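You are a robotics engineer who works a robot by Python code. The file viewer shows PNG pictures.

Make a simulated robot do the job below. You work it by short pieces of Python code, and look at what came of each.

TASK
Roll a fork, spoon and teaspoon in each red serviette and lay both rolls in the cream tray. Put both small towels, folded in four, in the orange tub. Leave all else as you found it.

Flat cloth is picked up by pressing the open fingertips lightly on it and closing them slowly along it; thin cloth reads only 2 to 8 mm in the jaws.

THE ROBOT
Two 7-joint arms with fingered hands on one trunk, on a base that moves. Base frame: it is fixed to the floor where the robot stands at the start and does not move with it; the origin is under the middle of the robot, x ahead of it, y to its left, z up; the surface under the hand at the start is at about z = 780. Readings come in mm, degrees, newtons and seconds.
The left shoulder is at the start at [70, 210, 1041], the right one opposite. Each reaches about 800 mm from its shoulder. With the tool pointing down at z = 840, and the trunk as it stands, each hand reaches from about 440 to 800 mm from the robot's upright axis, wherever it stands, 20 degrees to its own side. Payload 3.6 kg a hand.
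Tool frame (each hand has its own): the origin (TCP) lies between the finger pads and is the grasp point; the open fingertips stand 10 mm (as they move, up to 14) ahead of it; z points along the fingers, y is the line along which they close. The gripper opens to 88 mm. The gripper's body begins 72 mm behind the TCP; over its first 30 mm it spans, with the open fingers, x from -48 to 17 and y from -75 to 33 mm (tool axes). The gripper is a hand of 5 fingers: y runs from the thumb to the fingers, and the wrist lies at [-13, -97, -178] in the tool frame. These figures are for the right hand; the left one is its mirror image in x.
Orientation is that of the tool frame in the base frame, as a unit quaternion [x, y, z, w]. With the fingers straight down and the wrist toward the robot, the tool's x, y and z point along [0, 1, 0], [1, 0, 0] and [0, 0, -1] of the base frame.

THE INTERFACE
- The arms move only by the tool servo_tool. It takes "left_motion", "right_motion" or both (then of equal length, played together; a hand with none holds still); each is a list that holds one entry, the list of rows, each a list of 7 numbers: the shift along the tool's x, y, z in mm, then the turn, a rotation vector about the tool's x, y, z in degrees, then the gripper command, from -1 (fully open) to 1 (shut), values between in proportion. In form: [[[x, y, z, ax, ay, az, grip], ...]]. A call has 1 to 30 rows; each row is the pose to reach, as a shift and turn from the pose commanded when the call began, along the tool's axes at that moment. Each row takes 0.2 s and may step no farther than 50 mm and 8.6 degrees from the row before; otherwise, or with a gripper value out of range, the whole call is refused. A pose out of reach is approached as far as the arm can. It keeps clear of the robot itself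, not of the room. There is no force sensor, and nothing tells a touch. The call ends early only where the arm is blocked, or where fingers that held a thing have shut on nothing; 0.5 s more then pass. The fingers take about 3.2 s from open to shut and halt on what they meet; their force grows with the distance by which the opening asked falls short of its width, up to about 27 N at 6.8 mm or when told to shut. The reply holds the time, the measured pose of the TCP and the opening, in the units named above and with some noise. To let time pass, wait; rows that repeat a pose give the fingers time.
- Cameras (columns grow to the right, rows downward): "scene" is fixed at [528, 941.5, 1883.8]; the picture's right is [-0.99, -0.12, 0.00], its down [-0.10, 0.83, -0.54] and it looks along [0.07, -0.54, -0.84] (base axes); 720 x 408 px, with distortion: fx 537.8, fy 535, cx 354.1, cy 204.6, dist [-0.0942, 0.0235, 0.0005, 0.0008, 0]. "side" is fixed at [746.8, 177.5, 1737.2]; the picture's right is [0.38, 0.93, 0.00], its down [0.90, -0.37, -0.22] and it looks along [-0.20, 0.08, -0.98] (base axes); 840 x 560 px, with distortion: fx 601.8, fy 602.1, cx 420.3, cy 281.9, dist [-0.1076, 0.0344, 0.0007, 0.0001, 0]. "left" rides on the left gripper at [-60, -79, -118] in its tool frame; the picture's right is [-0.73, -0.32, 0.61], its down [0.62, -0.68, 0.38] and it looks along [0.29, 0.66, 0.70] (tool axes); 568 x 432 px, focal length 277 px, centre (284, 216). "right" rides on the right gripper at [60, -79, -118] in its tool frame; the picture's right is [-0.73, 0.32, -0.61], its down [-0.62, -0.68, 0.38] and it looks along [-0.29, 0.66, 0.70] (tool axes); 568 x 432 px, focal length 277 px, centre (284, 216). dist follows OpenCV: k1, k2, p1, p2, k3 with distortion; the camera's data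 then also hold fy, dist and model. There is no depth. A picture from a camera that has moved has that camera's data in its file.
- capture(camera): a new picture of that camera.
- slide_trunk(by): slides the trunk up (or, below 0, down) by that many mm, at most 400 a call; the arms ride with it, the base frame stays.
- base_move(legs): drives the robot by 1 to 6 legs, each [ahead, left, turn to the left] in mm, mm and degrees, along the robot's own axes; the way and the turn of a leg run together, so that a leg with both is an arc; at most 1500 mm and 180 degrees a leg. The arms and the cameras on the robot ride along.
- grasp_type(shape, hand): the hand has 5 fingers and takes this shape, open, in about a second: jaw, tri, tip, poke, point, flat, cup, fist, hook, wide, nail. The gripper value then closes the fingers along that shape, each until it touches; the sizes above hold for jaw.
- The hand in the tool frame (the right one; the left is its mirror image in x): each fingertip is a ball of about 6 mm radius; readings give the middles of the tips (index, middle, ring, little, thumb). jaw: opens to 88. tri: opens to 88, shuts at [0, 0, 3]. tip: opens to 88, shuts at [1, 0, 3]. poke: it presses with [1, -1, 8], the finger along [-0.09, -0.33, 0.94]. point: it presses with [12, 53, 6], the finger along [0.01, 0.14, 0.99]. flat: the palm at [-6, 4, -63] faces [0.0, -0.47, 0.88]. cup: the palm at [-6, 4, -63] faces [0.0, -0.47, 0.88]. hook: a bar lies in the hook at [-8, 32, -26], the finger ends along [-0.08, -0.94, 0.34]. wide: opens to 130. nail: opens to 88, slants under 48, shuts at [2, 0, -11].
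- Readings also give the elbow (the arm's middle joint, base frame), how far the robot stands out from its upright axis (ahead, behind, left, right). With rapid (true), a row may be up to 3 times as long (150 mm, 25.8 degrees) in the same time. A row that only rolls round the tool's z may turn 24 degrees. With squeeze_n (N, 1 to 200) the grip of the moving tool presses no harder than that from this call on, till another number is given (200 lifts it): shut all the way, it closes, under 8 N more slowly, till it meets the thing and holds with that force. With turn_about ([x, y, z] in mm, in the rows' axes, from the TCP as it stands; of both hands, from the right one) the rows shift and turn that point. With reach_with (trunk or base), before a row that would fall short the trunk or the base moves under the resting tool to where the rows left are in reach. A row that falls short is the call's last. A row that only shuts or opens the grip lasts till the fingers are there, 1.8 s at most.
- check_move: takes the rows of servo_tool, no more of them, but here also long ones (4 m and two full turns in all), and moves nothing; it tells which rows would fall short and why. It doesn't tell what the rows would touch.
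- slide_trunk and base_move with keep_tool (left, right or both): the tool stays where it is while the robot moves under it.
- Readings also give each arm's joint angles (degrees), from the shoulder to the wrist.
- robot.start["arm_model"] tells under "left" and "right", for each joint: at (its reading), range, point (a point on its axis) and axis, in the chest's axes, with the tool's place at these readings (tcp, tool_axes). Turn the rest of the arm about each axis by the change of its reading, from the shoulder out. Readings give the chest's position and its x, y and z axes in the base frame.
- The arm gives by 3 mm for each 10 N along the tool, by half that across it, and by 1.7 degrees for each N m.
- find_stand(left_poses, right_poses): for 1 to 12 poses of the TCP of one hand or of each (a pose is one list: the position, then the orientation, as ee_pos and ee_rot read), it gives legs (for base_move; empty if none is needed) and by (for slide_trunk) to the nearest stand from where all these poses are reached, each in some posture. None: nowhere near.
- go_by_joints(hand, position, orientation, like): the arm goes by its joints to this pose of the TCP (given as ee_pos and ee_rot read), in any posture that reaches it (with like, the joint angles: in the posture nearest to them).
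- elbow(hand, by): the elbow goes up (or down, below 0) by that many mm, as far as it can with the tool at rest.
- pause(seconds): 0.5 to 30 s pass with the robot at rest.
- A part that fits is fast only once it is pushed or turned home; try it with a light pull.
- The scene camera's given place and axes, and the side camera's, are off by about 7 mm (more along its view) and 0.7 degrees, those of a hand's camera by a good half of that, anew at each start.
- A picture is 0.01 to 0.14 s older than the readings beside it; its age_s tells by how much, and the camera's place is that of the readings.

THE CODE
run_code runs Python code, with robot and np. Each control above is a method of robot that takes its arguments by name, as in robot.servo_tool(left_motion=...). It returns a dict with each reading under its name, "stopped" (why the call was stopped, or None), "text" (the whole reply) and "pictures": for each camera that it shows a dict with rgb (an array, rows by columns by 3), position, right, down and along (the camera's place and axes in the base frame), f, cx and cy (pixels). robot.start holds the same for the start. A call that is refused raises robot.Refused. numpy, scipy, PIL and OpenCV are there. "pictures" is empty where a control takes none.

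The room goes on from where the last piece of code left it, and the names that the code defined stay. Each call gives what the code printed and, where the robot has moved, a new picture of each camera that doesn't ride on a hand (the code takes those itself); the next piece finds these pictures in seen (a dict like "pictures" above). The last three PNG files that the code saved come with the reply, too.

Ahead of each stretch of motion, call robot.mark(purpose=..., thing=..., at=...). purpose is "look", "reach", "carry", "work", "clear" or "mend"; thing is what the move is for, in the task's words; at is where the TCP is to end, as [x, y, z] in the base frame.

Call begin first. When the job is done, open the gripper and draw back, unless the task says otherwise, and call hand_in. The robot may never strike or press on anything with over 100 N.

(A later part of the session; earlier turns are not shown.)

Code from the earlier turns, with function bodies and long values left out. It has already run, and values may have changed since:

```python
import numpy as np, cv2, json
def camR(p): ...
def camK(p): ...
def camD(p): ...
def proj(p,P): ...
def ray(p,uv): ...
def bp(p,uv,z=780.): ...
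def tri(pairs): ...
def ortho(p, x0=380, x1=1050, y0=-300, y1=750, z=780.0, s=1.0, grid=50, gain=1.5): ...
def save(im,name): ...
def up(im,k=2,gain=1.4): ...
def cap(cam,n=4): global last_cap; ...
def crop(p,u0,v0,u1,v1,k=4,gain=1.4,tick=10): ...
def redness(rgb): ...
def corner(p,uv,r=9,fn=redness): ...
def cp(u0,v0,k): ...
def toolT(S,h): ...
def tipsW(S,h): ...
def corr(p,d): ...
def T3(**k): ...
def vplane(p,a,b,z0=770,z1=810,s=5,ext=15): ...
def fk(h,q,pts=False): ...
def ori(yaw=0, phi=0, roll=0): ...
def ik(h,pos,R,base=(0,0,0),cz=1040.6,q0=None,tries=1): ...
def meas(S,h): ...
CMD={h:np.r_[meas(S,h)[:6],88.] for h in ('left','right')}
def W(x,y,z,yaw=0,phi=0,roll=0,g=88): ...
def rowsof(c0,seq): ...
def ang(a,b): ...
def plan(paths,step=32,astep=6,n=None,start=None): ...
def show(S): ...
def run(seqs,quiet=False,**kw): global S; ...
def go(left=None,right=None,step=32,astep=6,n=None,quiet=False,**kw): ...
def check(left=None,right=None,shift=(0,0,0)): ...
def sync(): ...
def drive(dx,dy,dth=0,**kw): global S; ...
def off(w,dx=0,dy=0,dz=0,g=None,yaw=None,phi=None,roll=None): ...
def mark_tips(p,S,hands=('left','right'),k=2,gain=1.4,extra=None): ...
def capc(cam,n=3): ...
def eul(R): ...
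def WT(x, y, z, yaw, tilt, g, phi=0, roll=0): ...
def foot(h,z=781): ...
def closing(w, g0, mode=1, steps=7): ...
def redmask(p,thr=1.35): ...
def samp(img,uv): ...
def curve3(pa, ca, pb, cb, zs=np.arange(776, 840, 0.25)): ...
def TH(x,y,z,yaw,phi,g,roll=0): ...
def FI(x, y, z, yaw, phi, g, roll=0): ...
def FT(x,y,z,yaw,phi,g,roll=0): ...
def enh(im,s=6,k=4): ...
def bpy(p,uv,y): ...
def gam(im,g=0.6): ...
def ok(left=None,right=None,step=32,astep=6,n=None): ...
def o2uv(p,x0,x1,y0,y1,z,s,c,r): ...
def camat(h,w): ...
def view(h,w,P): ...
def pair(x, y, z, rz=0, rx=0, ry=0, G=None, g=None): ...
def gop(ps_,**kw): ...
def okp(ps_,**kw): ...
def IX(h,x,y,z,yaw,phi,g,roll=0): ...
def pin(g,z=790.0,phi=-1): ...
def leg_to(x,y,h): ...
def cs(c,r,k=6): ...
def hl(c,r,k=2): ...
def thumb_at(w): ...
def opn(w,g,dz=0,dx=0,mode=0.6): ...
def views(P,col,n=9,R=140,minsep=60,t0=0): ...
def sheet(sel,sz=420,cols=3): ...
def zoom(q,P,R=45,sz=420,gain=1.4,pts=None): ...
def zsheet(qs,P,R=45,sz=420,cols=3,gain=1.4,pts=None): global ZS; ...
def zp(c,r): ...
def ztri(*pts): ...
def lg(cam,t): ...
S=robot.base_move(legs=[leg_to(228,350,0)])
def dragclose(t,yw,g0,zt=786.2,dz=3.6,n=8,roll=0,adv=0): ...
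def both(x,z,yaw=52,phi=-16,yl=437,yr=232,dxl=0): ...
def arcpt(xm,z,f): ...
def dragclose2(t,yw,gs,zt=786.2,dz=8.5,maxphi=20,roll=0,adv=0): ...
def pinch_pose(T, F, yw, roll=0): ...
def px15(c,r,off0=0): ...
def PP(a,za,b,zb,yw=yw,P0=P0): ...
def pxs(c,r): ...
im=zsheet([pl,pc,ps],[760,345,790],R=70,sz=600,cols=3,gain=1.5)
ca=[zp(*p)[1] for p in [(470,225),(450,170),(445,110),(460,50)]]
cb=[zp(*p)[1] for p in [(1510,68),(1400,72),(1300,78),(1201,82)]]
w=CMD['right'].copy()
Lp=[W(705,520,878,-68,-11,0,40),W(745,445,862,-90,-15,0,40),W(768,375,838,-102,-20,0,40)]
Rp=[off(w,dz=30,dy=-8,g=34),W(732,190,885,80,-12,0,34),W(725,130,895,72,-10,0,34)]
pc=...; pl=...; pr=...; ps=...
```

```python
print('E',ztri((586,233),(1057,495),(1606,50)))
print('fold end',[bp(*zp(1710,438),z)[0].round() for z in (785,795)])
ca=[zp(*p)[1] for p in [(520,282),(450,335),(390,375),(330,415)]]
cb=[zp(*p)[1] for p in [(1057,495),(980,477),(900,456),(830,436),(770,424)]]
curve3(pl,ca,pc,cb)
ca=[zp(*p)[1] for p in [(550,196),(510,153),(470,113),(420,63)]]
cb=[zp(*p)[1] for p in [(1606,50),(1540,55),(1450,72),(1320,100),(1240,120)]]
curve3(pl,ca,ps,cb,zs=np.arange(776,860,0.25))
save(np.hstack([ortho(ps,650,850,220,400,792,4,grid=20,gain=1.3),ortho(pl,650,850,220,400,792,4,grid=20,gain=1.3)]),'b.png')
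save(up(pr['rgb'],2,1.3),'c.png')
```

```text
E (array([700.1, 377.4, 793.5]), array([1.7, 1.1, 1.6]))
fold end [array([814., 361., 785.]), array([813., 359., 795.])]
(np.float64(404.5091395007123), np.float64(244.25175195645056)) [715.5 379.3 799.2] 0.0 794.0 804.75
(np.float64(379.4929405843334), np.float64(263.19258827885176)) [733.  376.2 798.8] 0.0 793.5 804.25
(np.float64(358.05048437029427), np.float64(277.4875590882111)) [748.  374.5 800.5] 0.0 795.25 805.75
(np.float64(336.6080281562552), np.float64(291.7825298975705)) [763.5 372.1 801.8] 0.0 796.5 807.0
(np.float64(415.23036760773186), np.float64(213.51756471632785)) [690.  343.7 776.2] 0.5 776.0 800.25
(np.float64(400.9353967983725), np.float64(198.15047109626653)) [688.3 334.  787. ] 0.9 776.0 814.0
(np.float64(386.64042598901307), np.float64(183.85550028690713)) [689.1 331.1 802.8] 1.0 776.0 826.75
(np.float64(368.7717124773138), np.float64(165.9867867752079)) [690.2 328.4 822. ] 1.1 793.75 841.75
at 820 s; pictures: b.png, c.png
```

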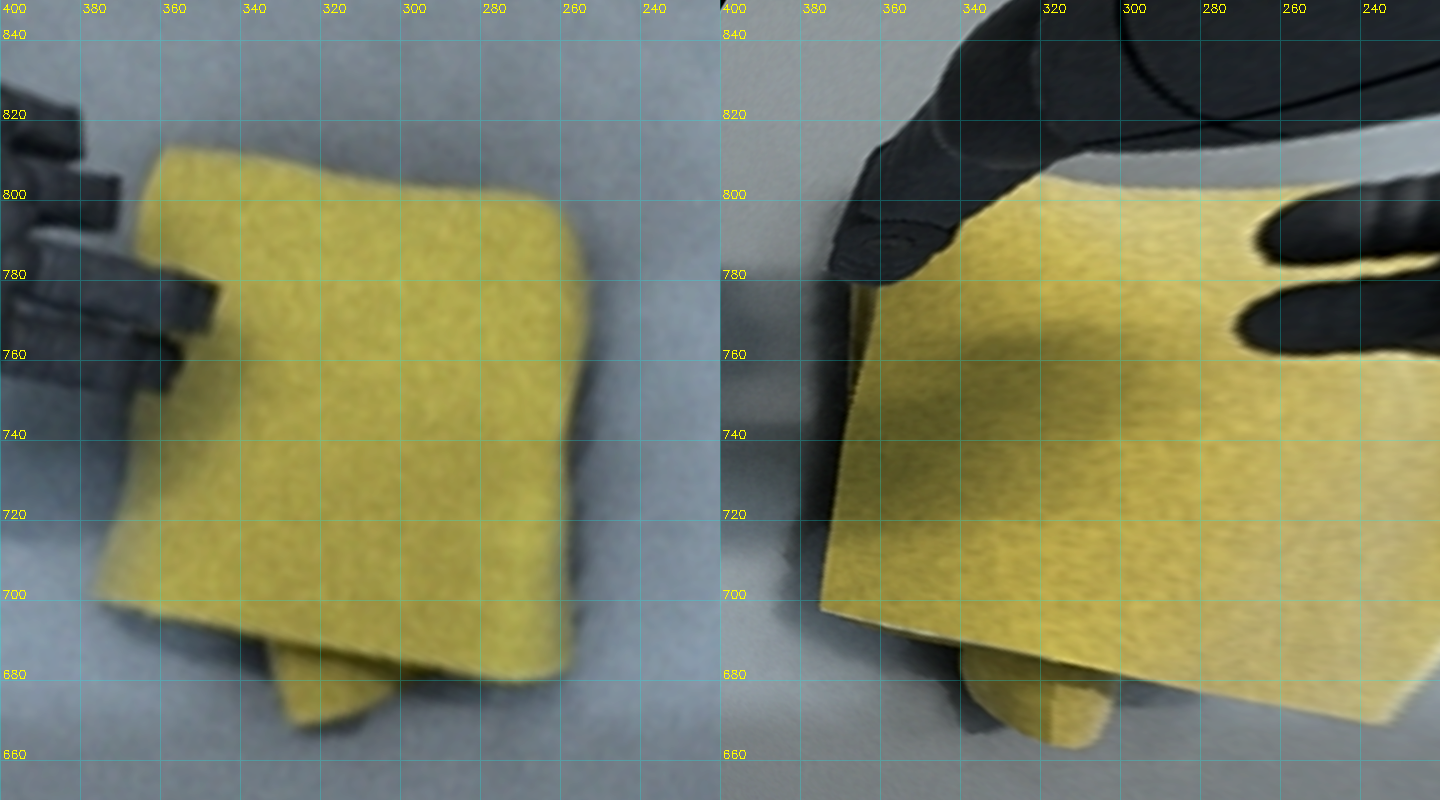

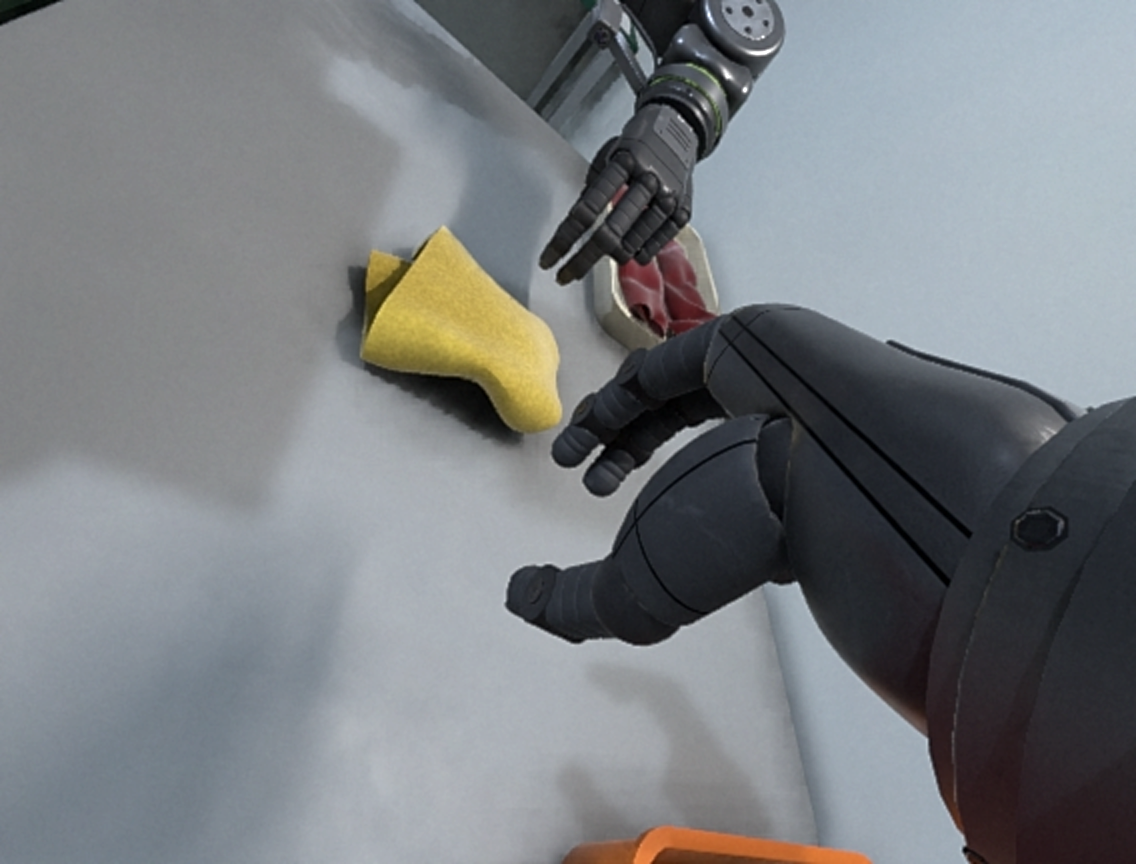

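```python
yw=-98.5; u=np.array([np.cos(np.radians(yw)),np.sin(np.radians(yw))])
t=np.array([756.0,368.5])-8*u
g0=35
w0=TH(*t,786.2,yw,-np.degrees(np.arcsin(9.0/(g0+12.3))),g0)
gs=list(np.linspace(g0,0,9)[1:])
cl=dragclose2(t,yw,gs,adv=5)
Lp=[off(w0,dz=22,dy=6,phi=-16),off(w0,dz=6,dy=1,phi=-14),w0]
print(w0.round(1),cl[-1].round(1))
if ok(left=Lp+[cl[-1]],step=[16,10,5,5]):
    go(left=Lp,step=[16,10,5],quiet=True,squeeze_n=14)
    run({'left':np.array(cl+[cl[-1]])},squeeze_n=14)
    ps=capc('side'); pc=capc('scene'); pr=capc('right'); pl=capc('left')
    save(zsheet([pl,pr],[755,350,795],R=80,sz=700,cols=2,gain=1.4),'a.png')
```

```text
[753.8 353.8 793.2 -98.5 -11.    0.   35. ] [755.7 366.4 790.6 -98.5 -18.9   0.    0. ]
 left: [756.8, 363.9, 796.0, -98.2, -19.4, 0.1, 12.1] err [1.1, -2.5, 5.4, 0.3, -0.5, 0.1] j [76, 32, -88, 76, 134, -55, -75]
 right: [724.7, 130.4, 895.1, 72.0, -10.0, -0.0, 34.3] err [-0.3, 0.4, 0.1, -0.0, 0.0, -0.0] j [94, 68, -93, 102, 125, -55, -48]
 t 824.2 base [229.2, 355.0, -0.2] chest z 1041.2 stopped: None
at 824 s; pictures: scene, side, a.png
```

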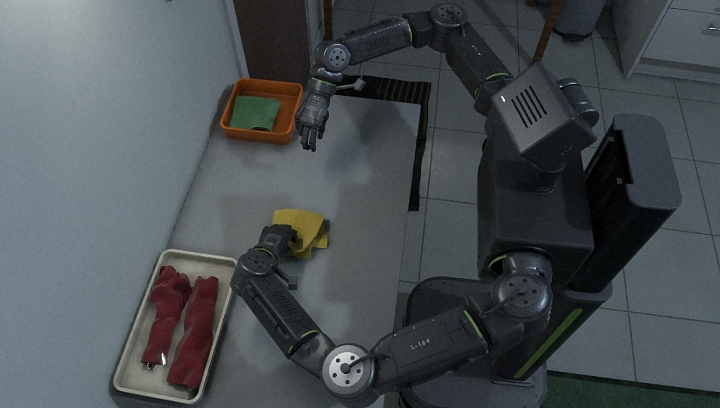

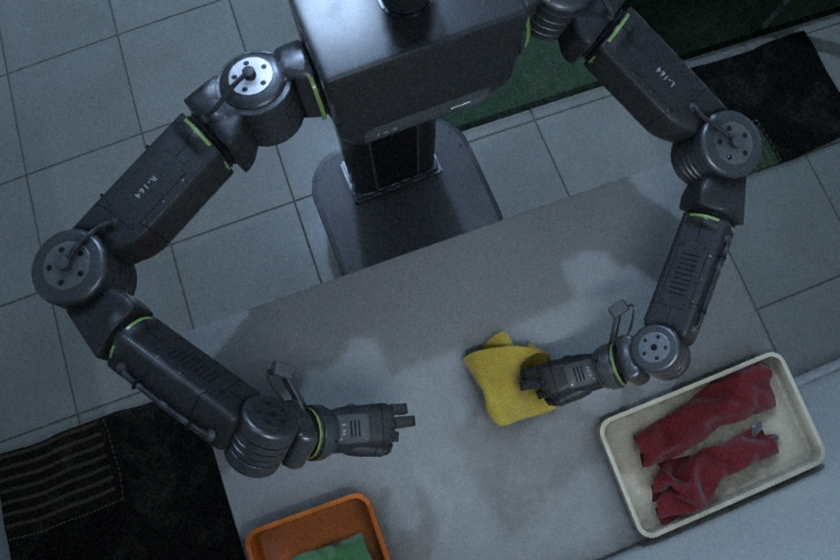

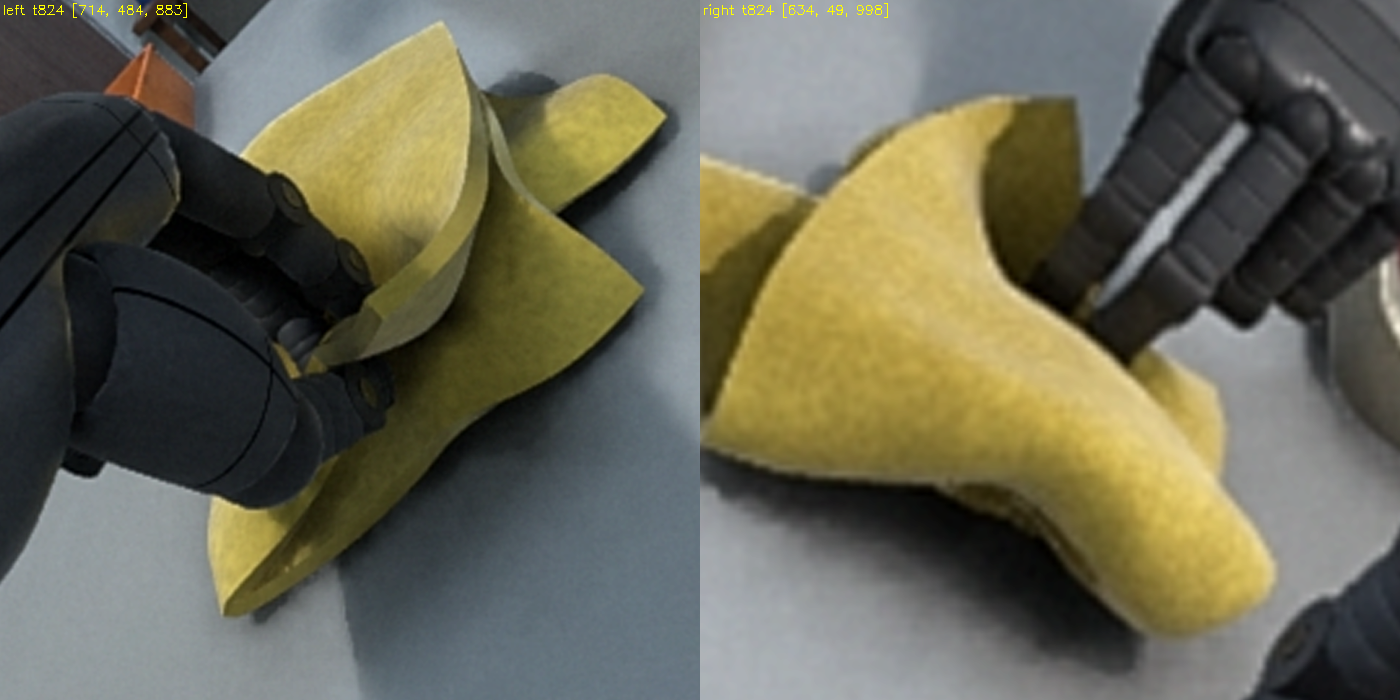

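```python
im=zsheet([pl,pr],[755,350,795],R=80,sz=700,cols=2,gain=1.4)
print('lower edge',[bp(*zp(c,r),785)[0].round().tolist() for c,r in [(642,290),(560,370),(470,420),(400,490),(300,575),(232,615)]])
print('F',bp(*zp(666,117),785)[0].round())
print('E',ztri((372,310),(1075,98)))
print('tips',tipsW(S,'left').round(1))
save(np.hstack([crop(pl,230,190,380,340,5,1.6),cv2.resize(crop(pc,265,195,345,275,9,1.5),(750,750))]),'a.png')
save(ortho(ps,650,850,240,420,792,4,grid=20,gain=1.3),'b.png')
```

```text
lower edge [[702.0, 385.0, 785.0], [722.0, 387.0, 785.0], [742.0, 381.0, 785.0], [761.0, 383.0, 785.0], [789.0, 383.0, 785.0], [809.0, 378.0, 785.0]]
F [671. 352. 785.]
E (array([735. , 394. , 826.7]), array([0.6, 0.6]))
tips [[746.9 352.7 797.2]
 [761.5 352.2 797.7]
 [781.1 382.3 846.4]
 [791.1 383.  851.3]
 [754.8 366.4 795.9]]
at 824 s; pictures: a.png, b.png
```

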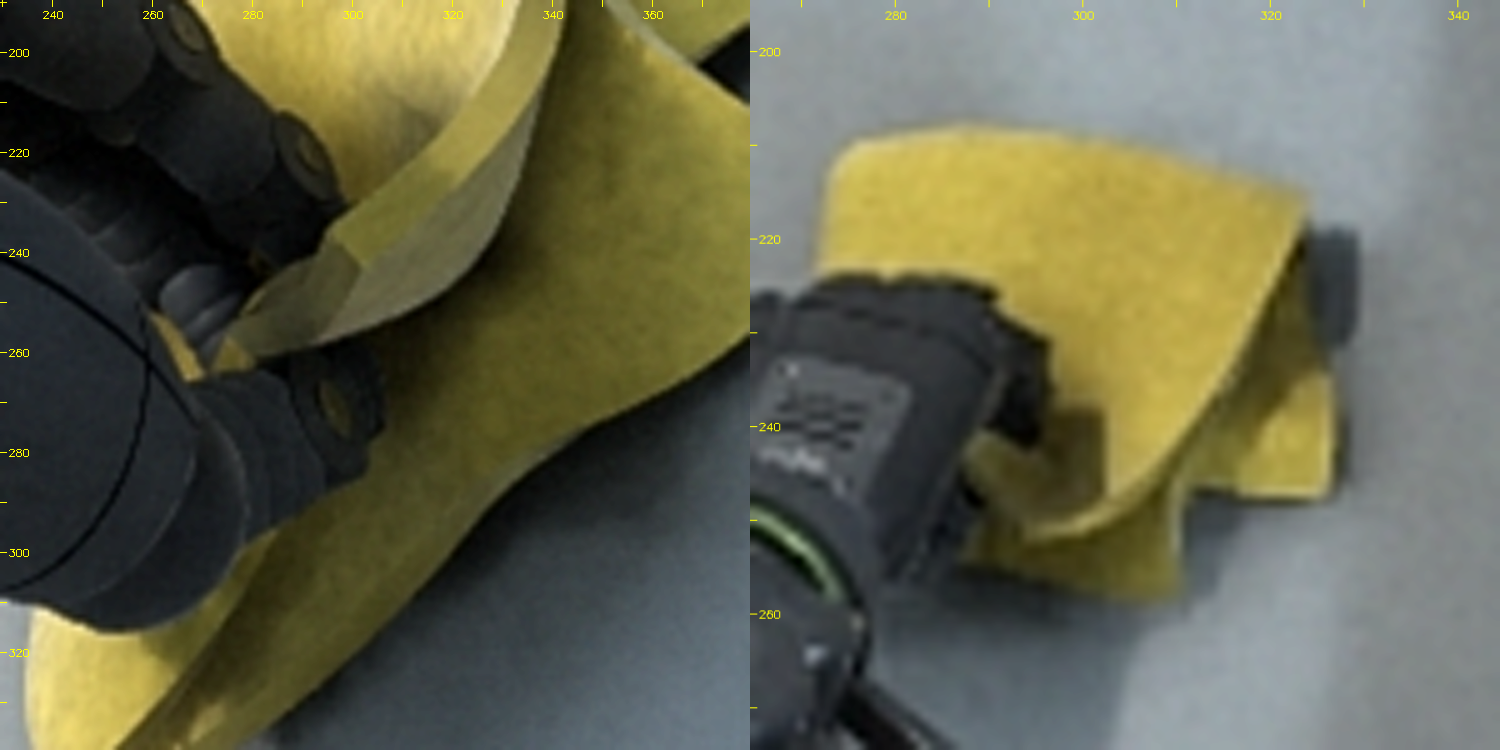

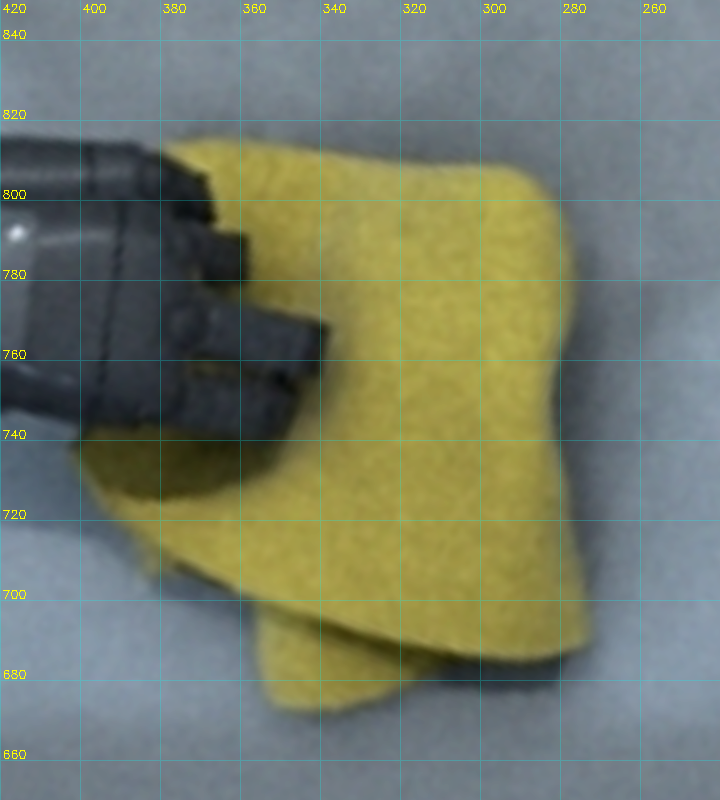

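```python
Lp=[W(760,366,812,-97,-19,0,0),W(785,378,850,-92,-17,0,0),W(795,384,868,-90,-16,0,0)]
Rp=[W(718,142,892,68,-10,0,33),W(680,255,868,28,-8,0,30),W(668,318,835,2,-6,0,30)]
if ok(left=Lp+[Lp[-1]],right=Rp+[W(675,340,790,-5,-8,0,30)]):
    robot.mark(purpose='mend',thing='yellow towel, a flat corner, to open it out again',at=[675,340,790])
    go(left=Lp,right=Rp,step=[12,30,24],squeeze_n=14)
    ps=capc('side'); pc=capc('scene'); pr=capc('right'); pl=capc('left')
    save(np.hstack([up(pr['rgb'],1.5,1.3),up(pl['rgb'],1.5,1.3)]),'c.png')
    save(np.hstack([ortho(ps,630,850,240,440,785,3.6,grid=20,gain=1.3),ortho(pr,630,850,240,440,785,3.6,grid=20,gain=1.3)]),'b.png')
```

```text
left: [795.7, 384.6, 868.3, -90.0, -15.9, -0.1, 8.8] err [0.7, 0.6, 0.3, -0.0, 0.1, -0.1] j [86, 32, -89, 75, 132, -56, -62]
 right: [667.7, 319.8, 834.8, 2.1, -5.9, -0.0, 31.5] err [-0.3, 1.8, -0.2, 0.1, 0.1, -0.0] j [105, 26, -113, 130, 48, -81, 111]
 t 827.6 base [229.1, 355.0, -0.2] chest z 1040.9 stopped: None
at 828 s; pictures: scene, side, c.png, b.png
```

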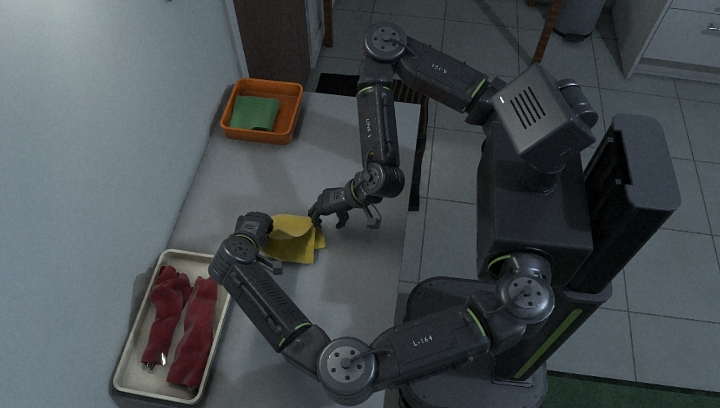

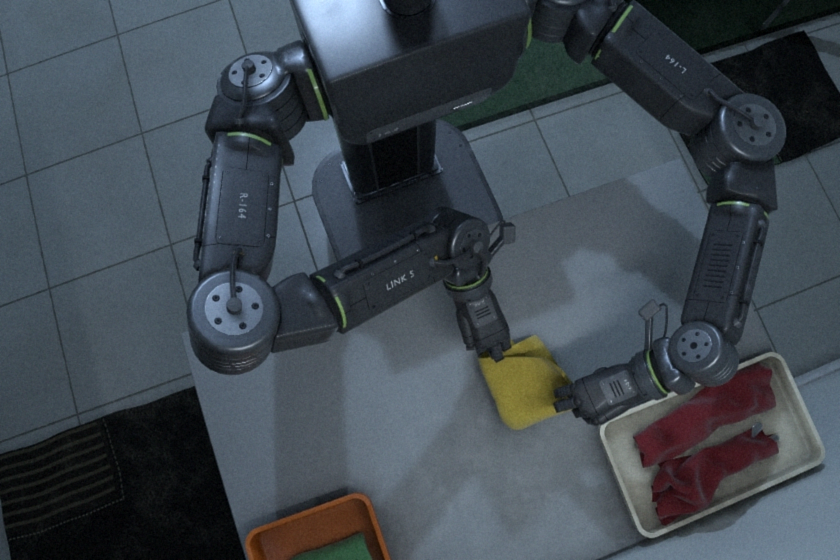

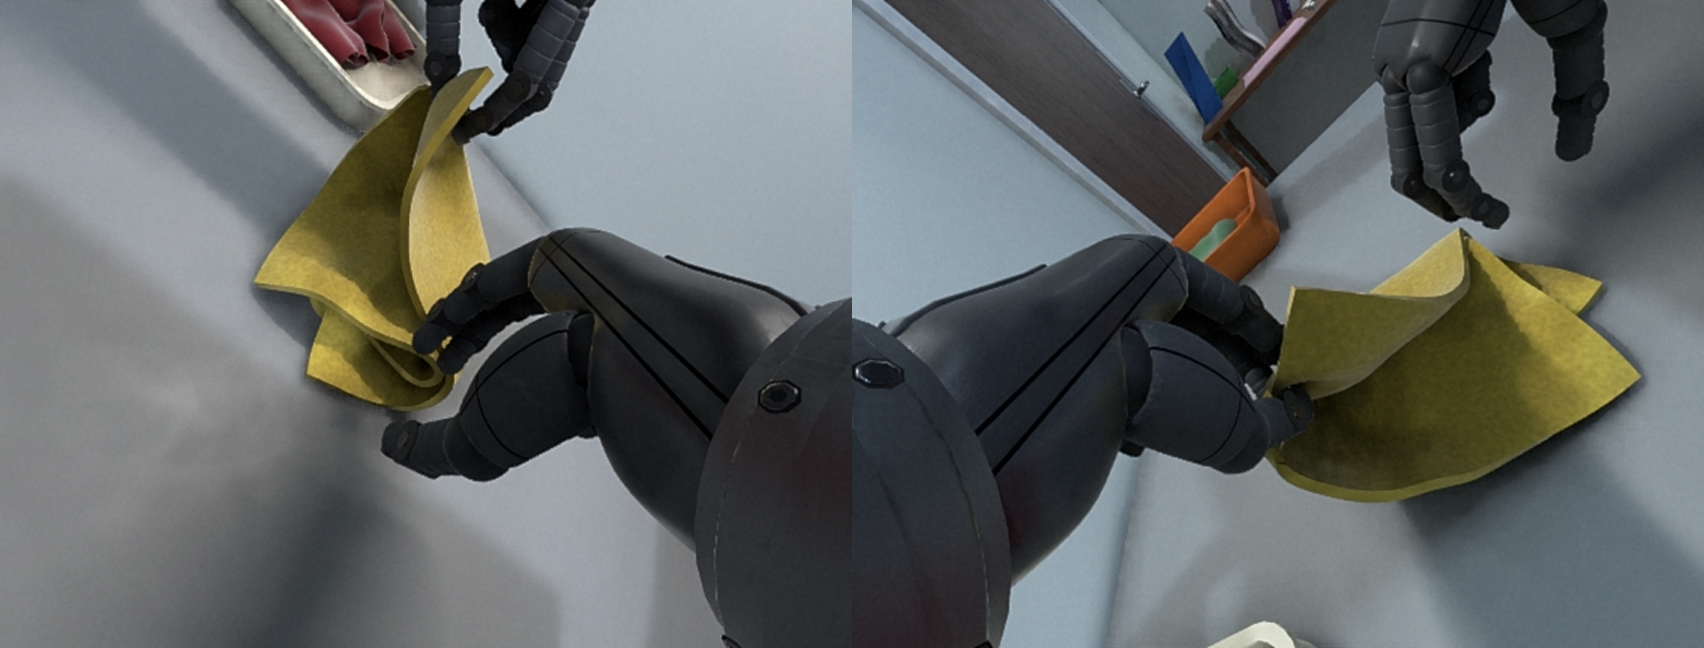

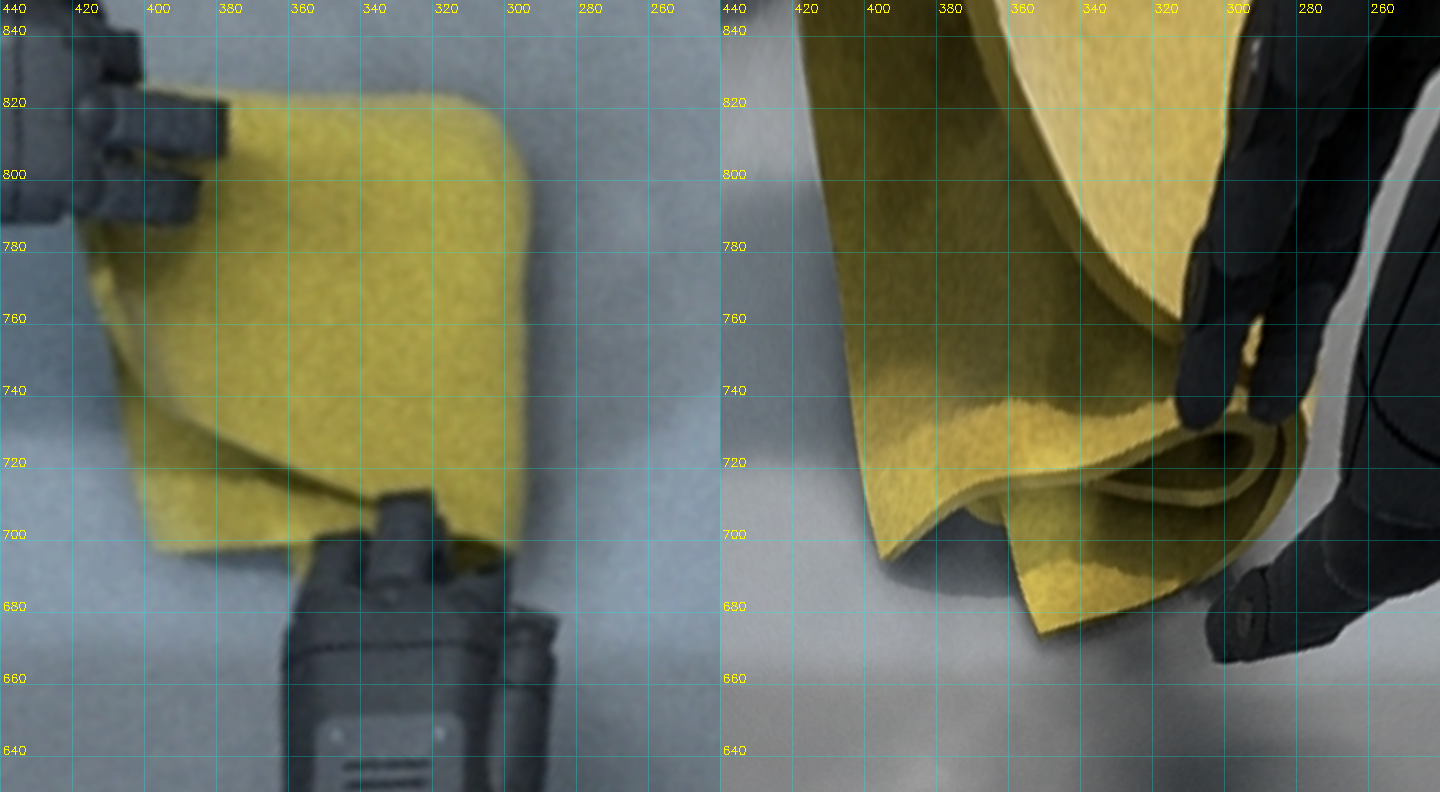

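```python
Lp=[W(785,378,900,-88,-16,0,0),W(752,345,990,-80,-18,0,0),W(722,305,1085,-72,-22,0,0)]
Rp=[W(672,280,858,18,-8,0,30),W(690,160,885,44,-10,0,30),W(700,90,895,50,-10,0,30)]
if ok(left=Lp,right=Rp,step=[20,30,28]):
    robot.mark(purpose='mend',thing='yellow towel, lifted to hang open',at=[722,305,1085])
    go(left=Lp,right=Rp,step=[20,30,28],squeeze_n=14)
    ps=capc('side',2); pc=capc('scene',2); pr=capc('right',2); pl=capc('left',2)
    save(np.hstack([up(pr['rgb'],1.5,1.3),up(pl['rgb'],1.5,1.3)]),'c.png')
    save(crop(pc,220,100,400,290,4,1.4),'b.png')
```

```text
left: [722.4, 305.6, 1085.3, -71.9, -22.2, -0.0, 7.5] err [0.4, 0.6, 0.3, 0.1, -0.2, -0.0] j [118, 34, -95, 98, 124, -39, -11]
 right: [699.9, 90.6, 894.9, 49.9, -10.0, 0.1, 31.5] err [-0.1, 0.6, -0.1, -0.1, 0.0, 0.1] j [118, 80, -118, 116, 110, -42, -22]
 t 831.3 base [229.1, 355.0, -0.1] chest z 1040.5 stopped: None
at 833 s; pictures: scene, side, c.png, b.png
```

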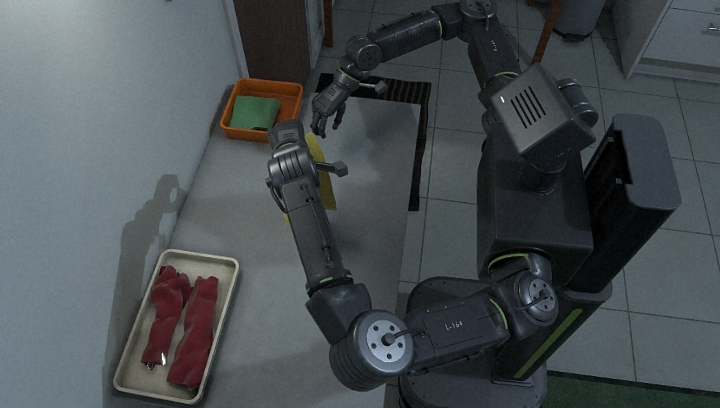

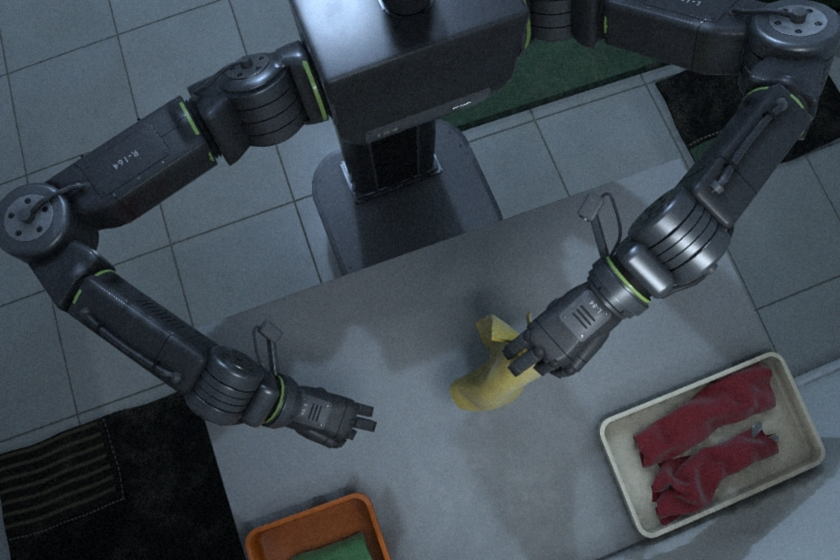

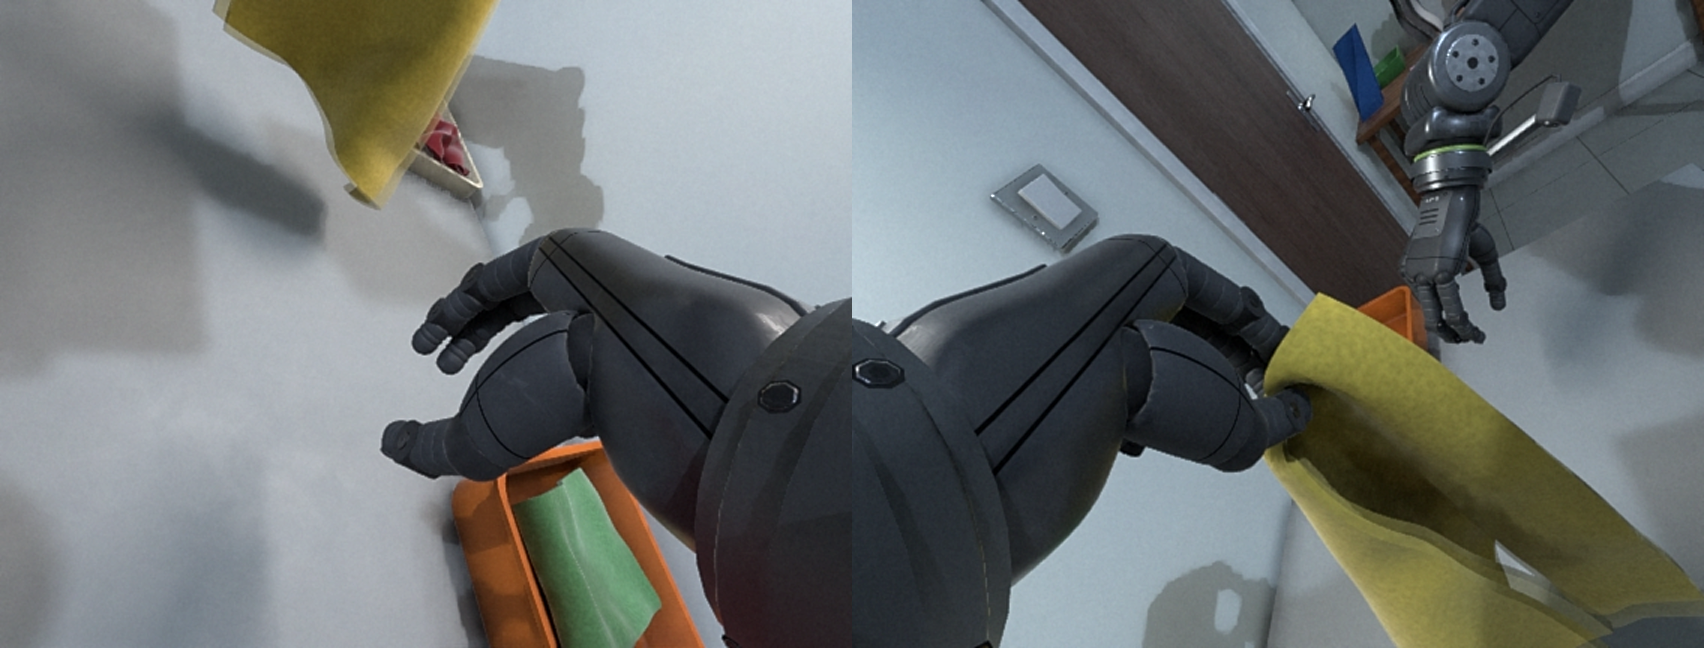

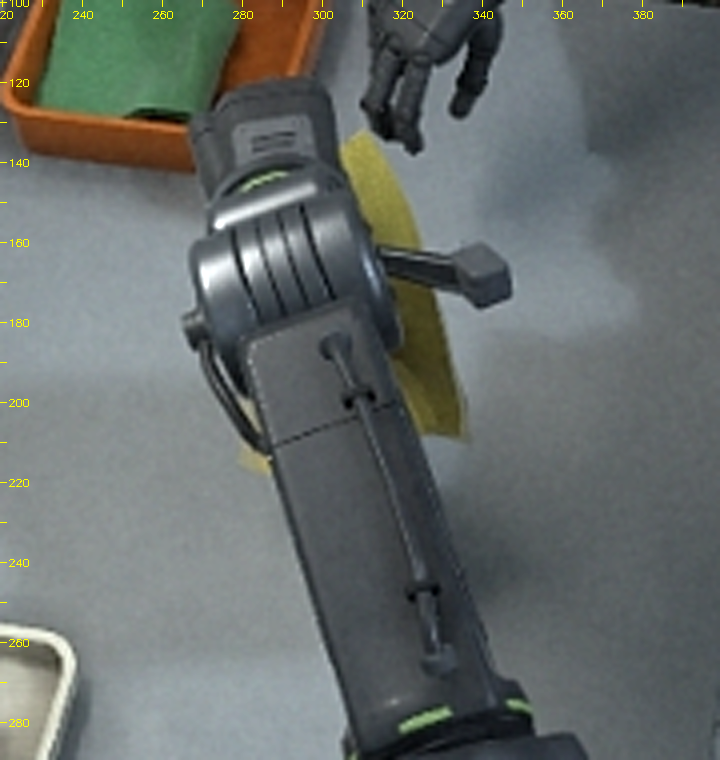

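```python
Lp=[W(730,255,1072,-78,-20,0,0),W(735,232,1030,-84,-20,0,0),W(736,275,968,-88,-20,0,0),W(736,345,900,-90,-22,0,0),W(736,420,835,-90,-24,0,0),W(736,462,806,-90,-26,0,0),W(736,474,799,-90,-28,0,0)]
st=[16,16,22,24,24,18,10]
if ok(left=Lp,step=st):
    robot.mark(purpose='mend',thing='yellow towel, laid out open',at=[736,474,799])
    go(left=Lp,step=st,squeeze_n=14)
    ps=capc('side'); pc=capc('scene'); pr=capc('right'); pl=capc('left')
    save(np.hstack([up(pr['rgb'],1.5,1.3),up(pl['rgb'],1.5,1.3)]),'c.png')
    save(np.hstack([ortho(ps,620,920,170,530,785,2.3,grid=20,gain=1.3),ortho(pc,620,920,170,530,785,2.3,grid=20,gain=1.2)]),'b.png')
```

```text
left: [736.5, 475.0, 798.9, -89.7, -28.0, 0.1, 7.7] err [0.5, 1.0, -0.1, 0.3, -0.0, 0.1] j [66, 52, -79, 87, 141, -55, -83]
 right: [699.9, 91.0, 895.0, 49.9, -10.0, 0.1, 31.5] err [-0.1, 1.0, 0.0, -0.1, 0.0, 0.1] j [118, 80, -118, 116, 110, -42, -22]
 t 841.8 base [229.1, 355.0, -0.1] chest z 1041.2 stopped: None
at 842 s; pictures: scene, side, c.png, b.png
```

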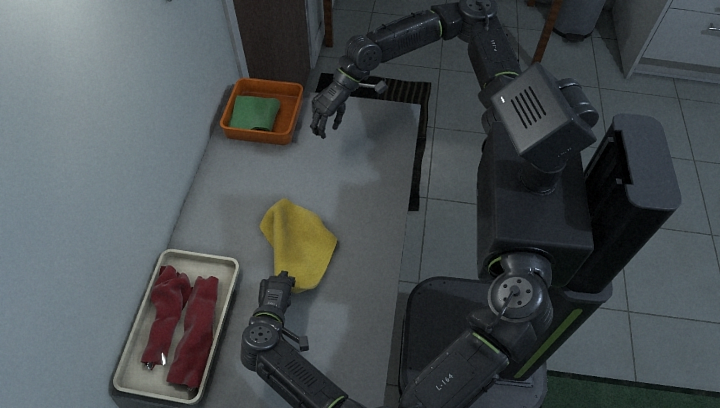

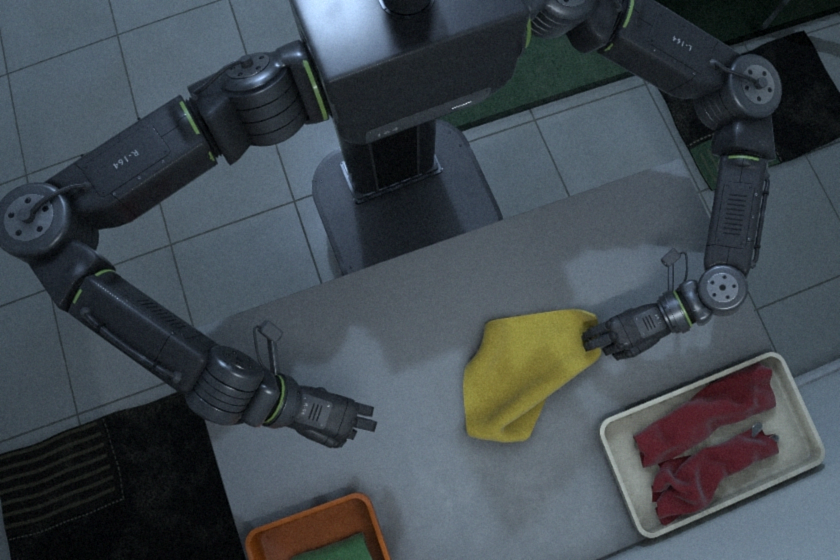

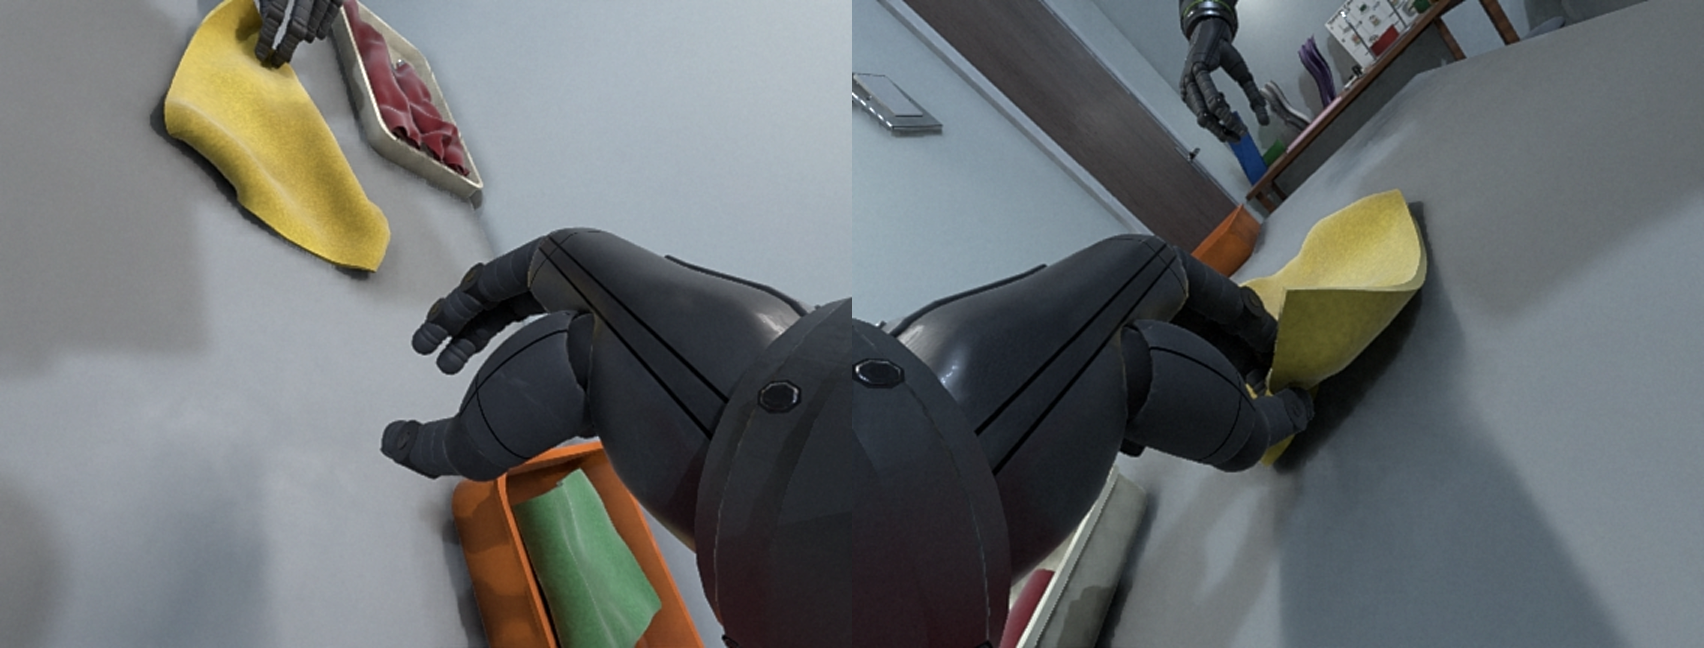

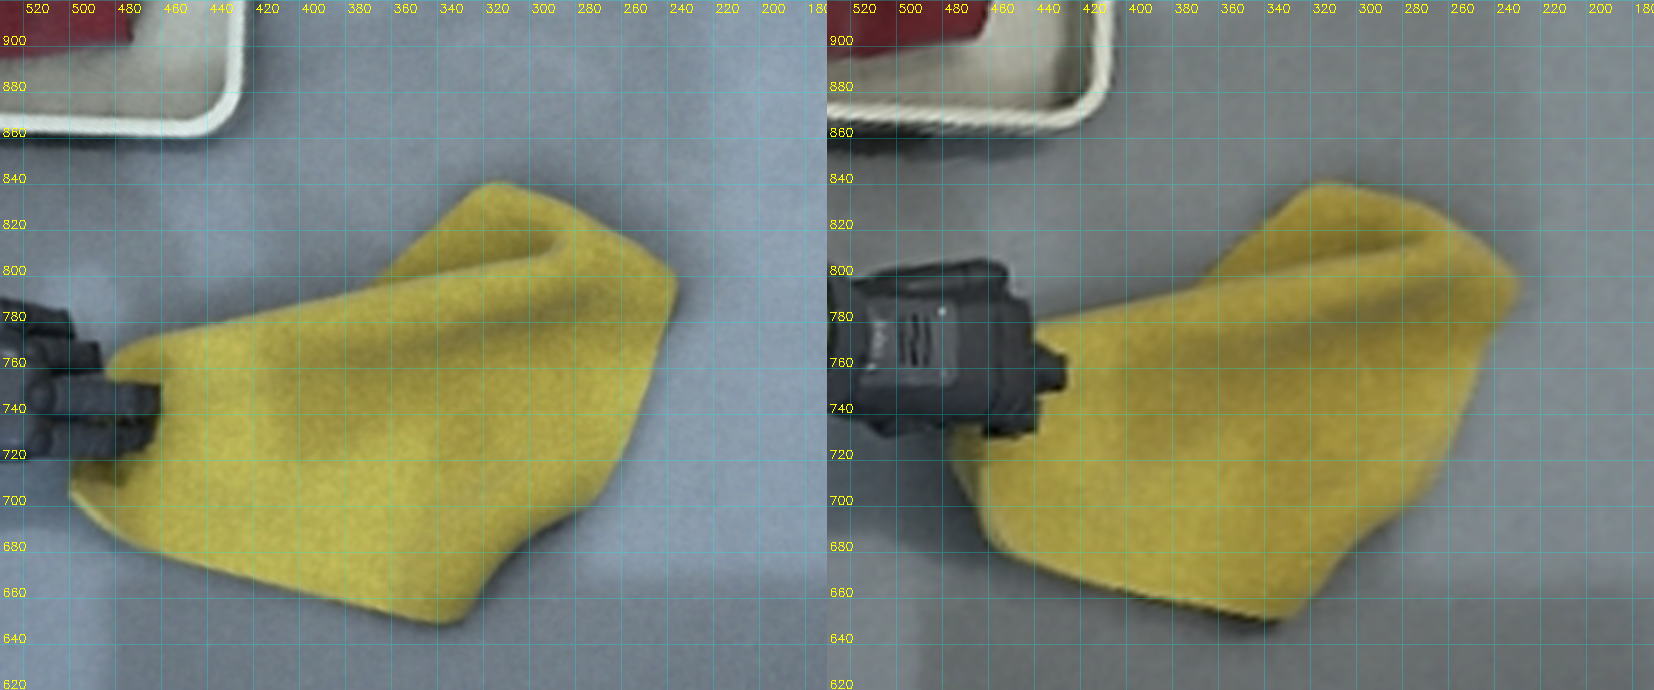

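```python
save(np.vstack([zsheet([pr,pl,ps],[665,325,790],R=55,sz=520,cols=3,gain=1.4),zsheet([pr,pc,ps],[810,265,788],R=65,sz=520,cols=3,gain=1.4)]),'a.png')
```

```text
at 842 s; pictures: a.png
```

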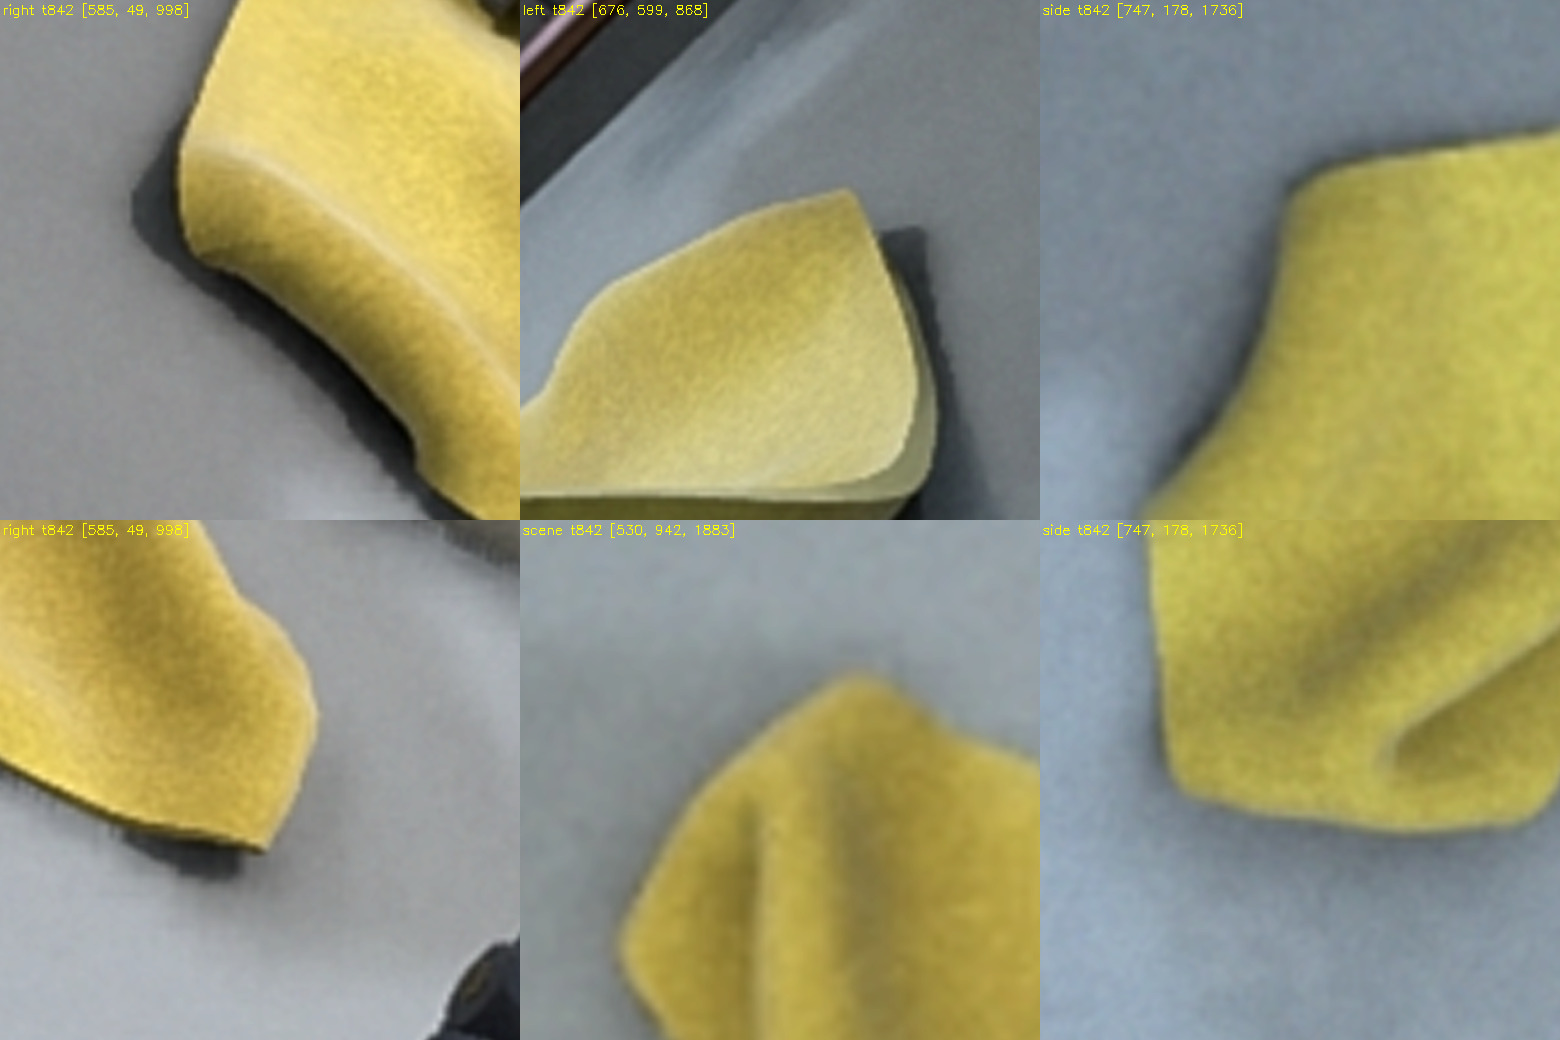

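```python
for P,yw in [((670,385),30),((670,385),45),((670,385),65),((690,390),35),((700,400),30),((690,360),35)]:
    w=W(*P,790,yw,-8,0,30)
    print(P,yw,ok(right=[W(690,250,860,50,-8,0,30),off(w,dz=25),w]),ik('right',w[:3],ori(*w[3:6]),(229,355,0),1041,q0=S['right_joint angles']))
```

```text
(670, 385) 30 True (array([ 103.,   21., -121.,  124.,   33.,  -57.,   99.]), np.float64(0.0))
(670, 385) 45 True (array([  99.,   28., -118.,  122.,   35.,  -44.,   78.]), np.float64(0.0))
(670, 385) 65 True (array([  91.,   34., -109.,  116.,   59.,  -33.,   34.]), np.float64(0.0))
(690, 390) 35 True (array([ 101.,   23., -119.,  119.,   35.,  -50.,   89.]), np.float64(0.0))
(700, 400) 30 True (array([  98.,   20., -116.,  116.,   36.,  -56.,   91.]), np.float64(0.0))
(690, 360) 35 True (array([ 102.,   28., -121.,  122.,   33.,  -48.,   88.]), np.float64(0.0))
at 842 s; pictures: scene, side
```

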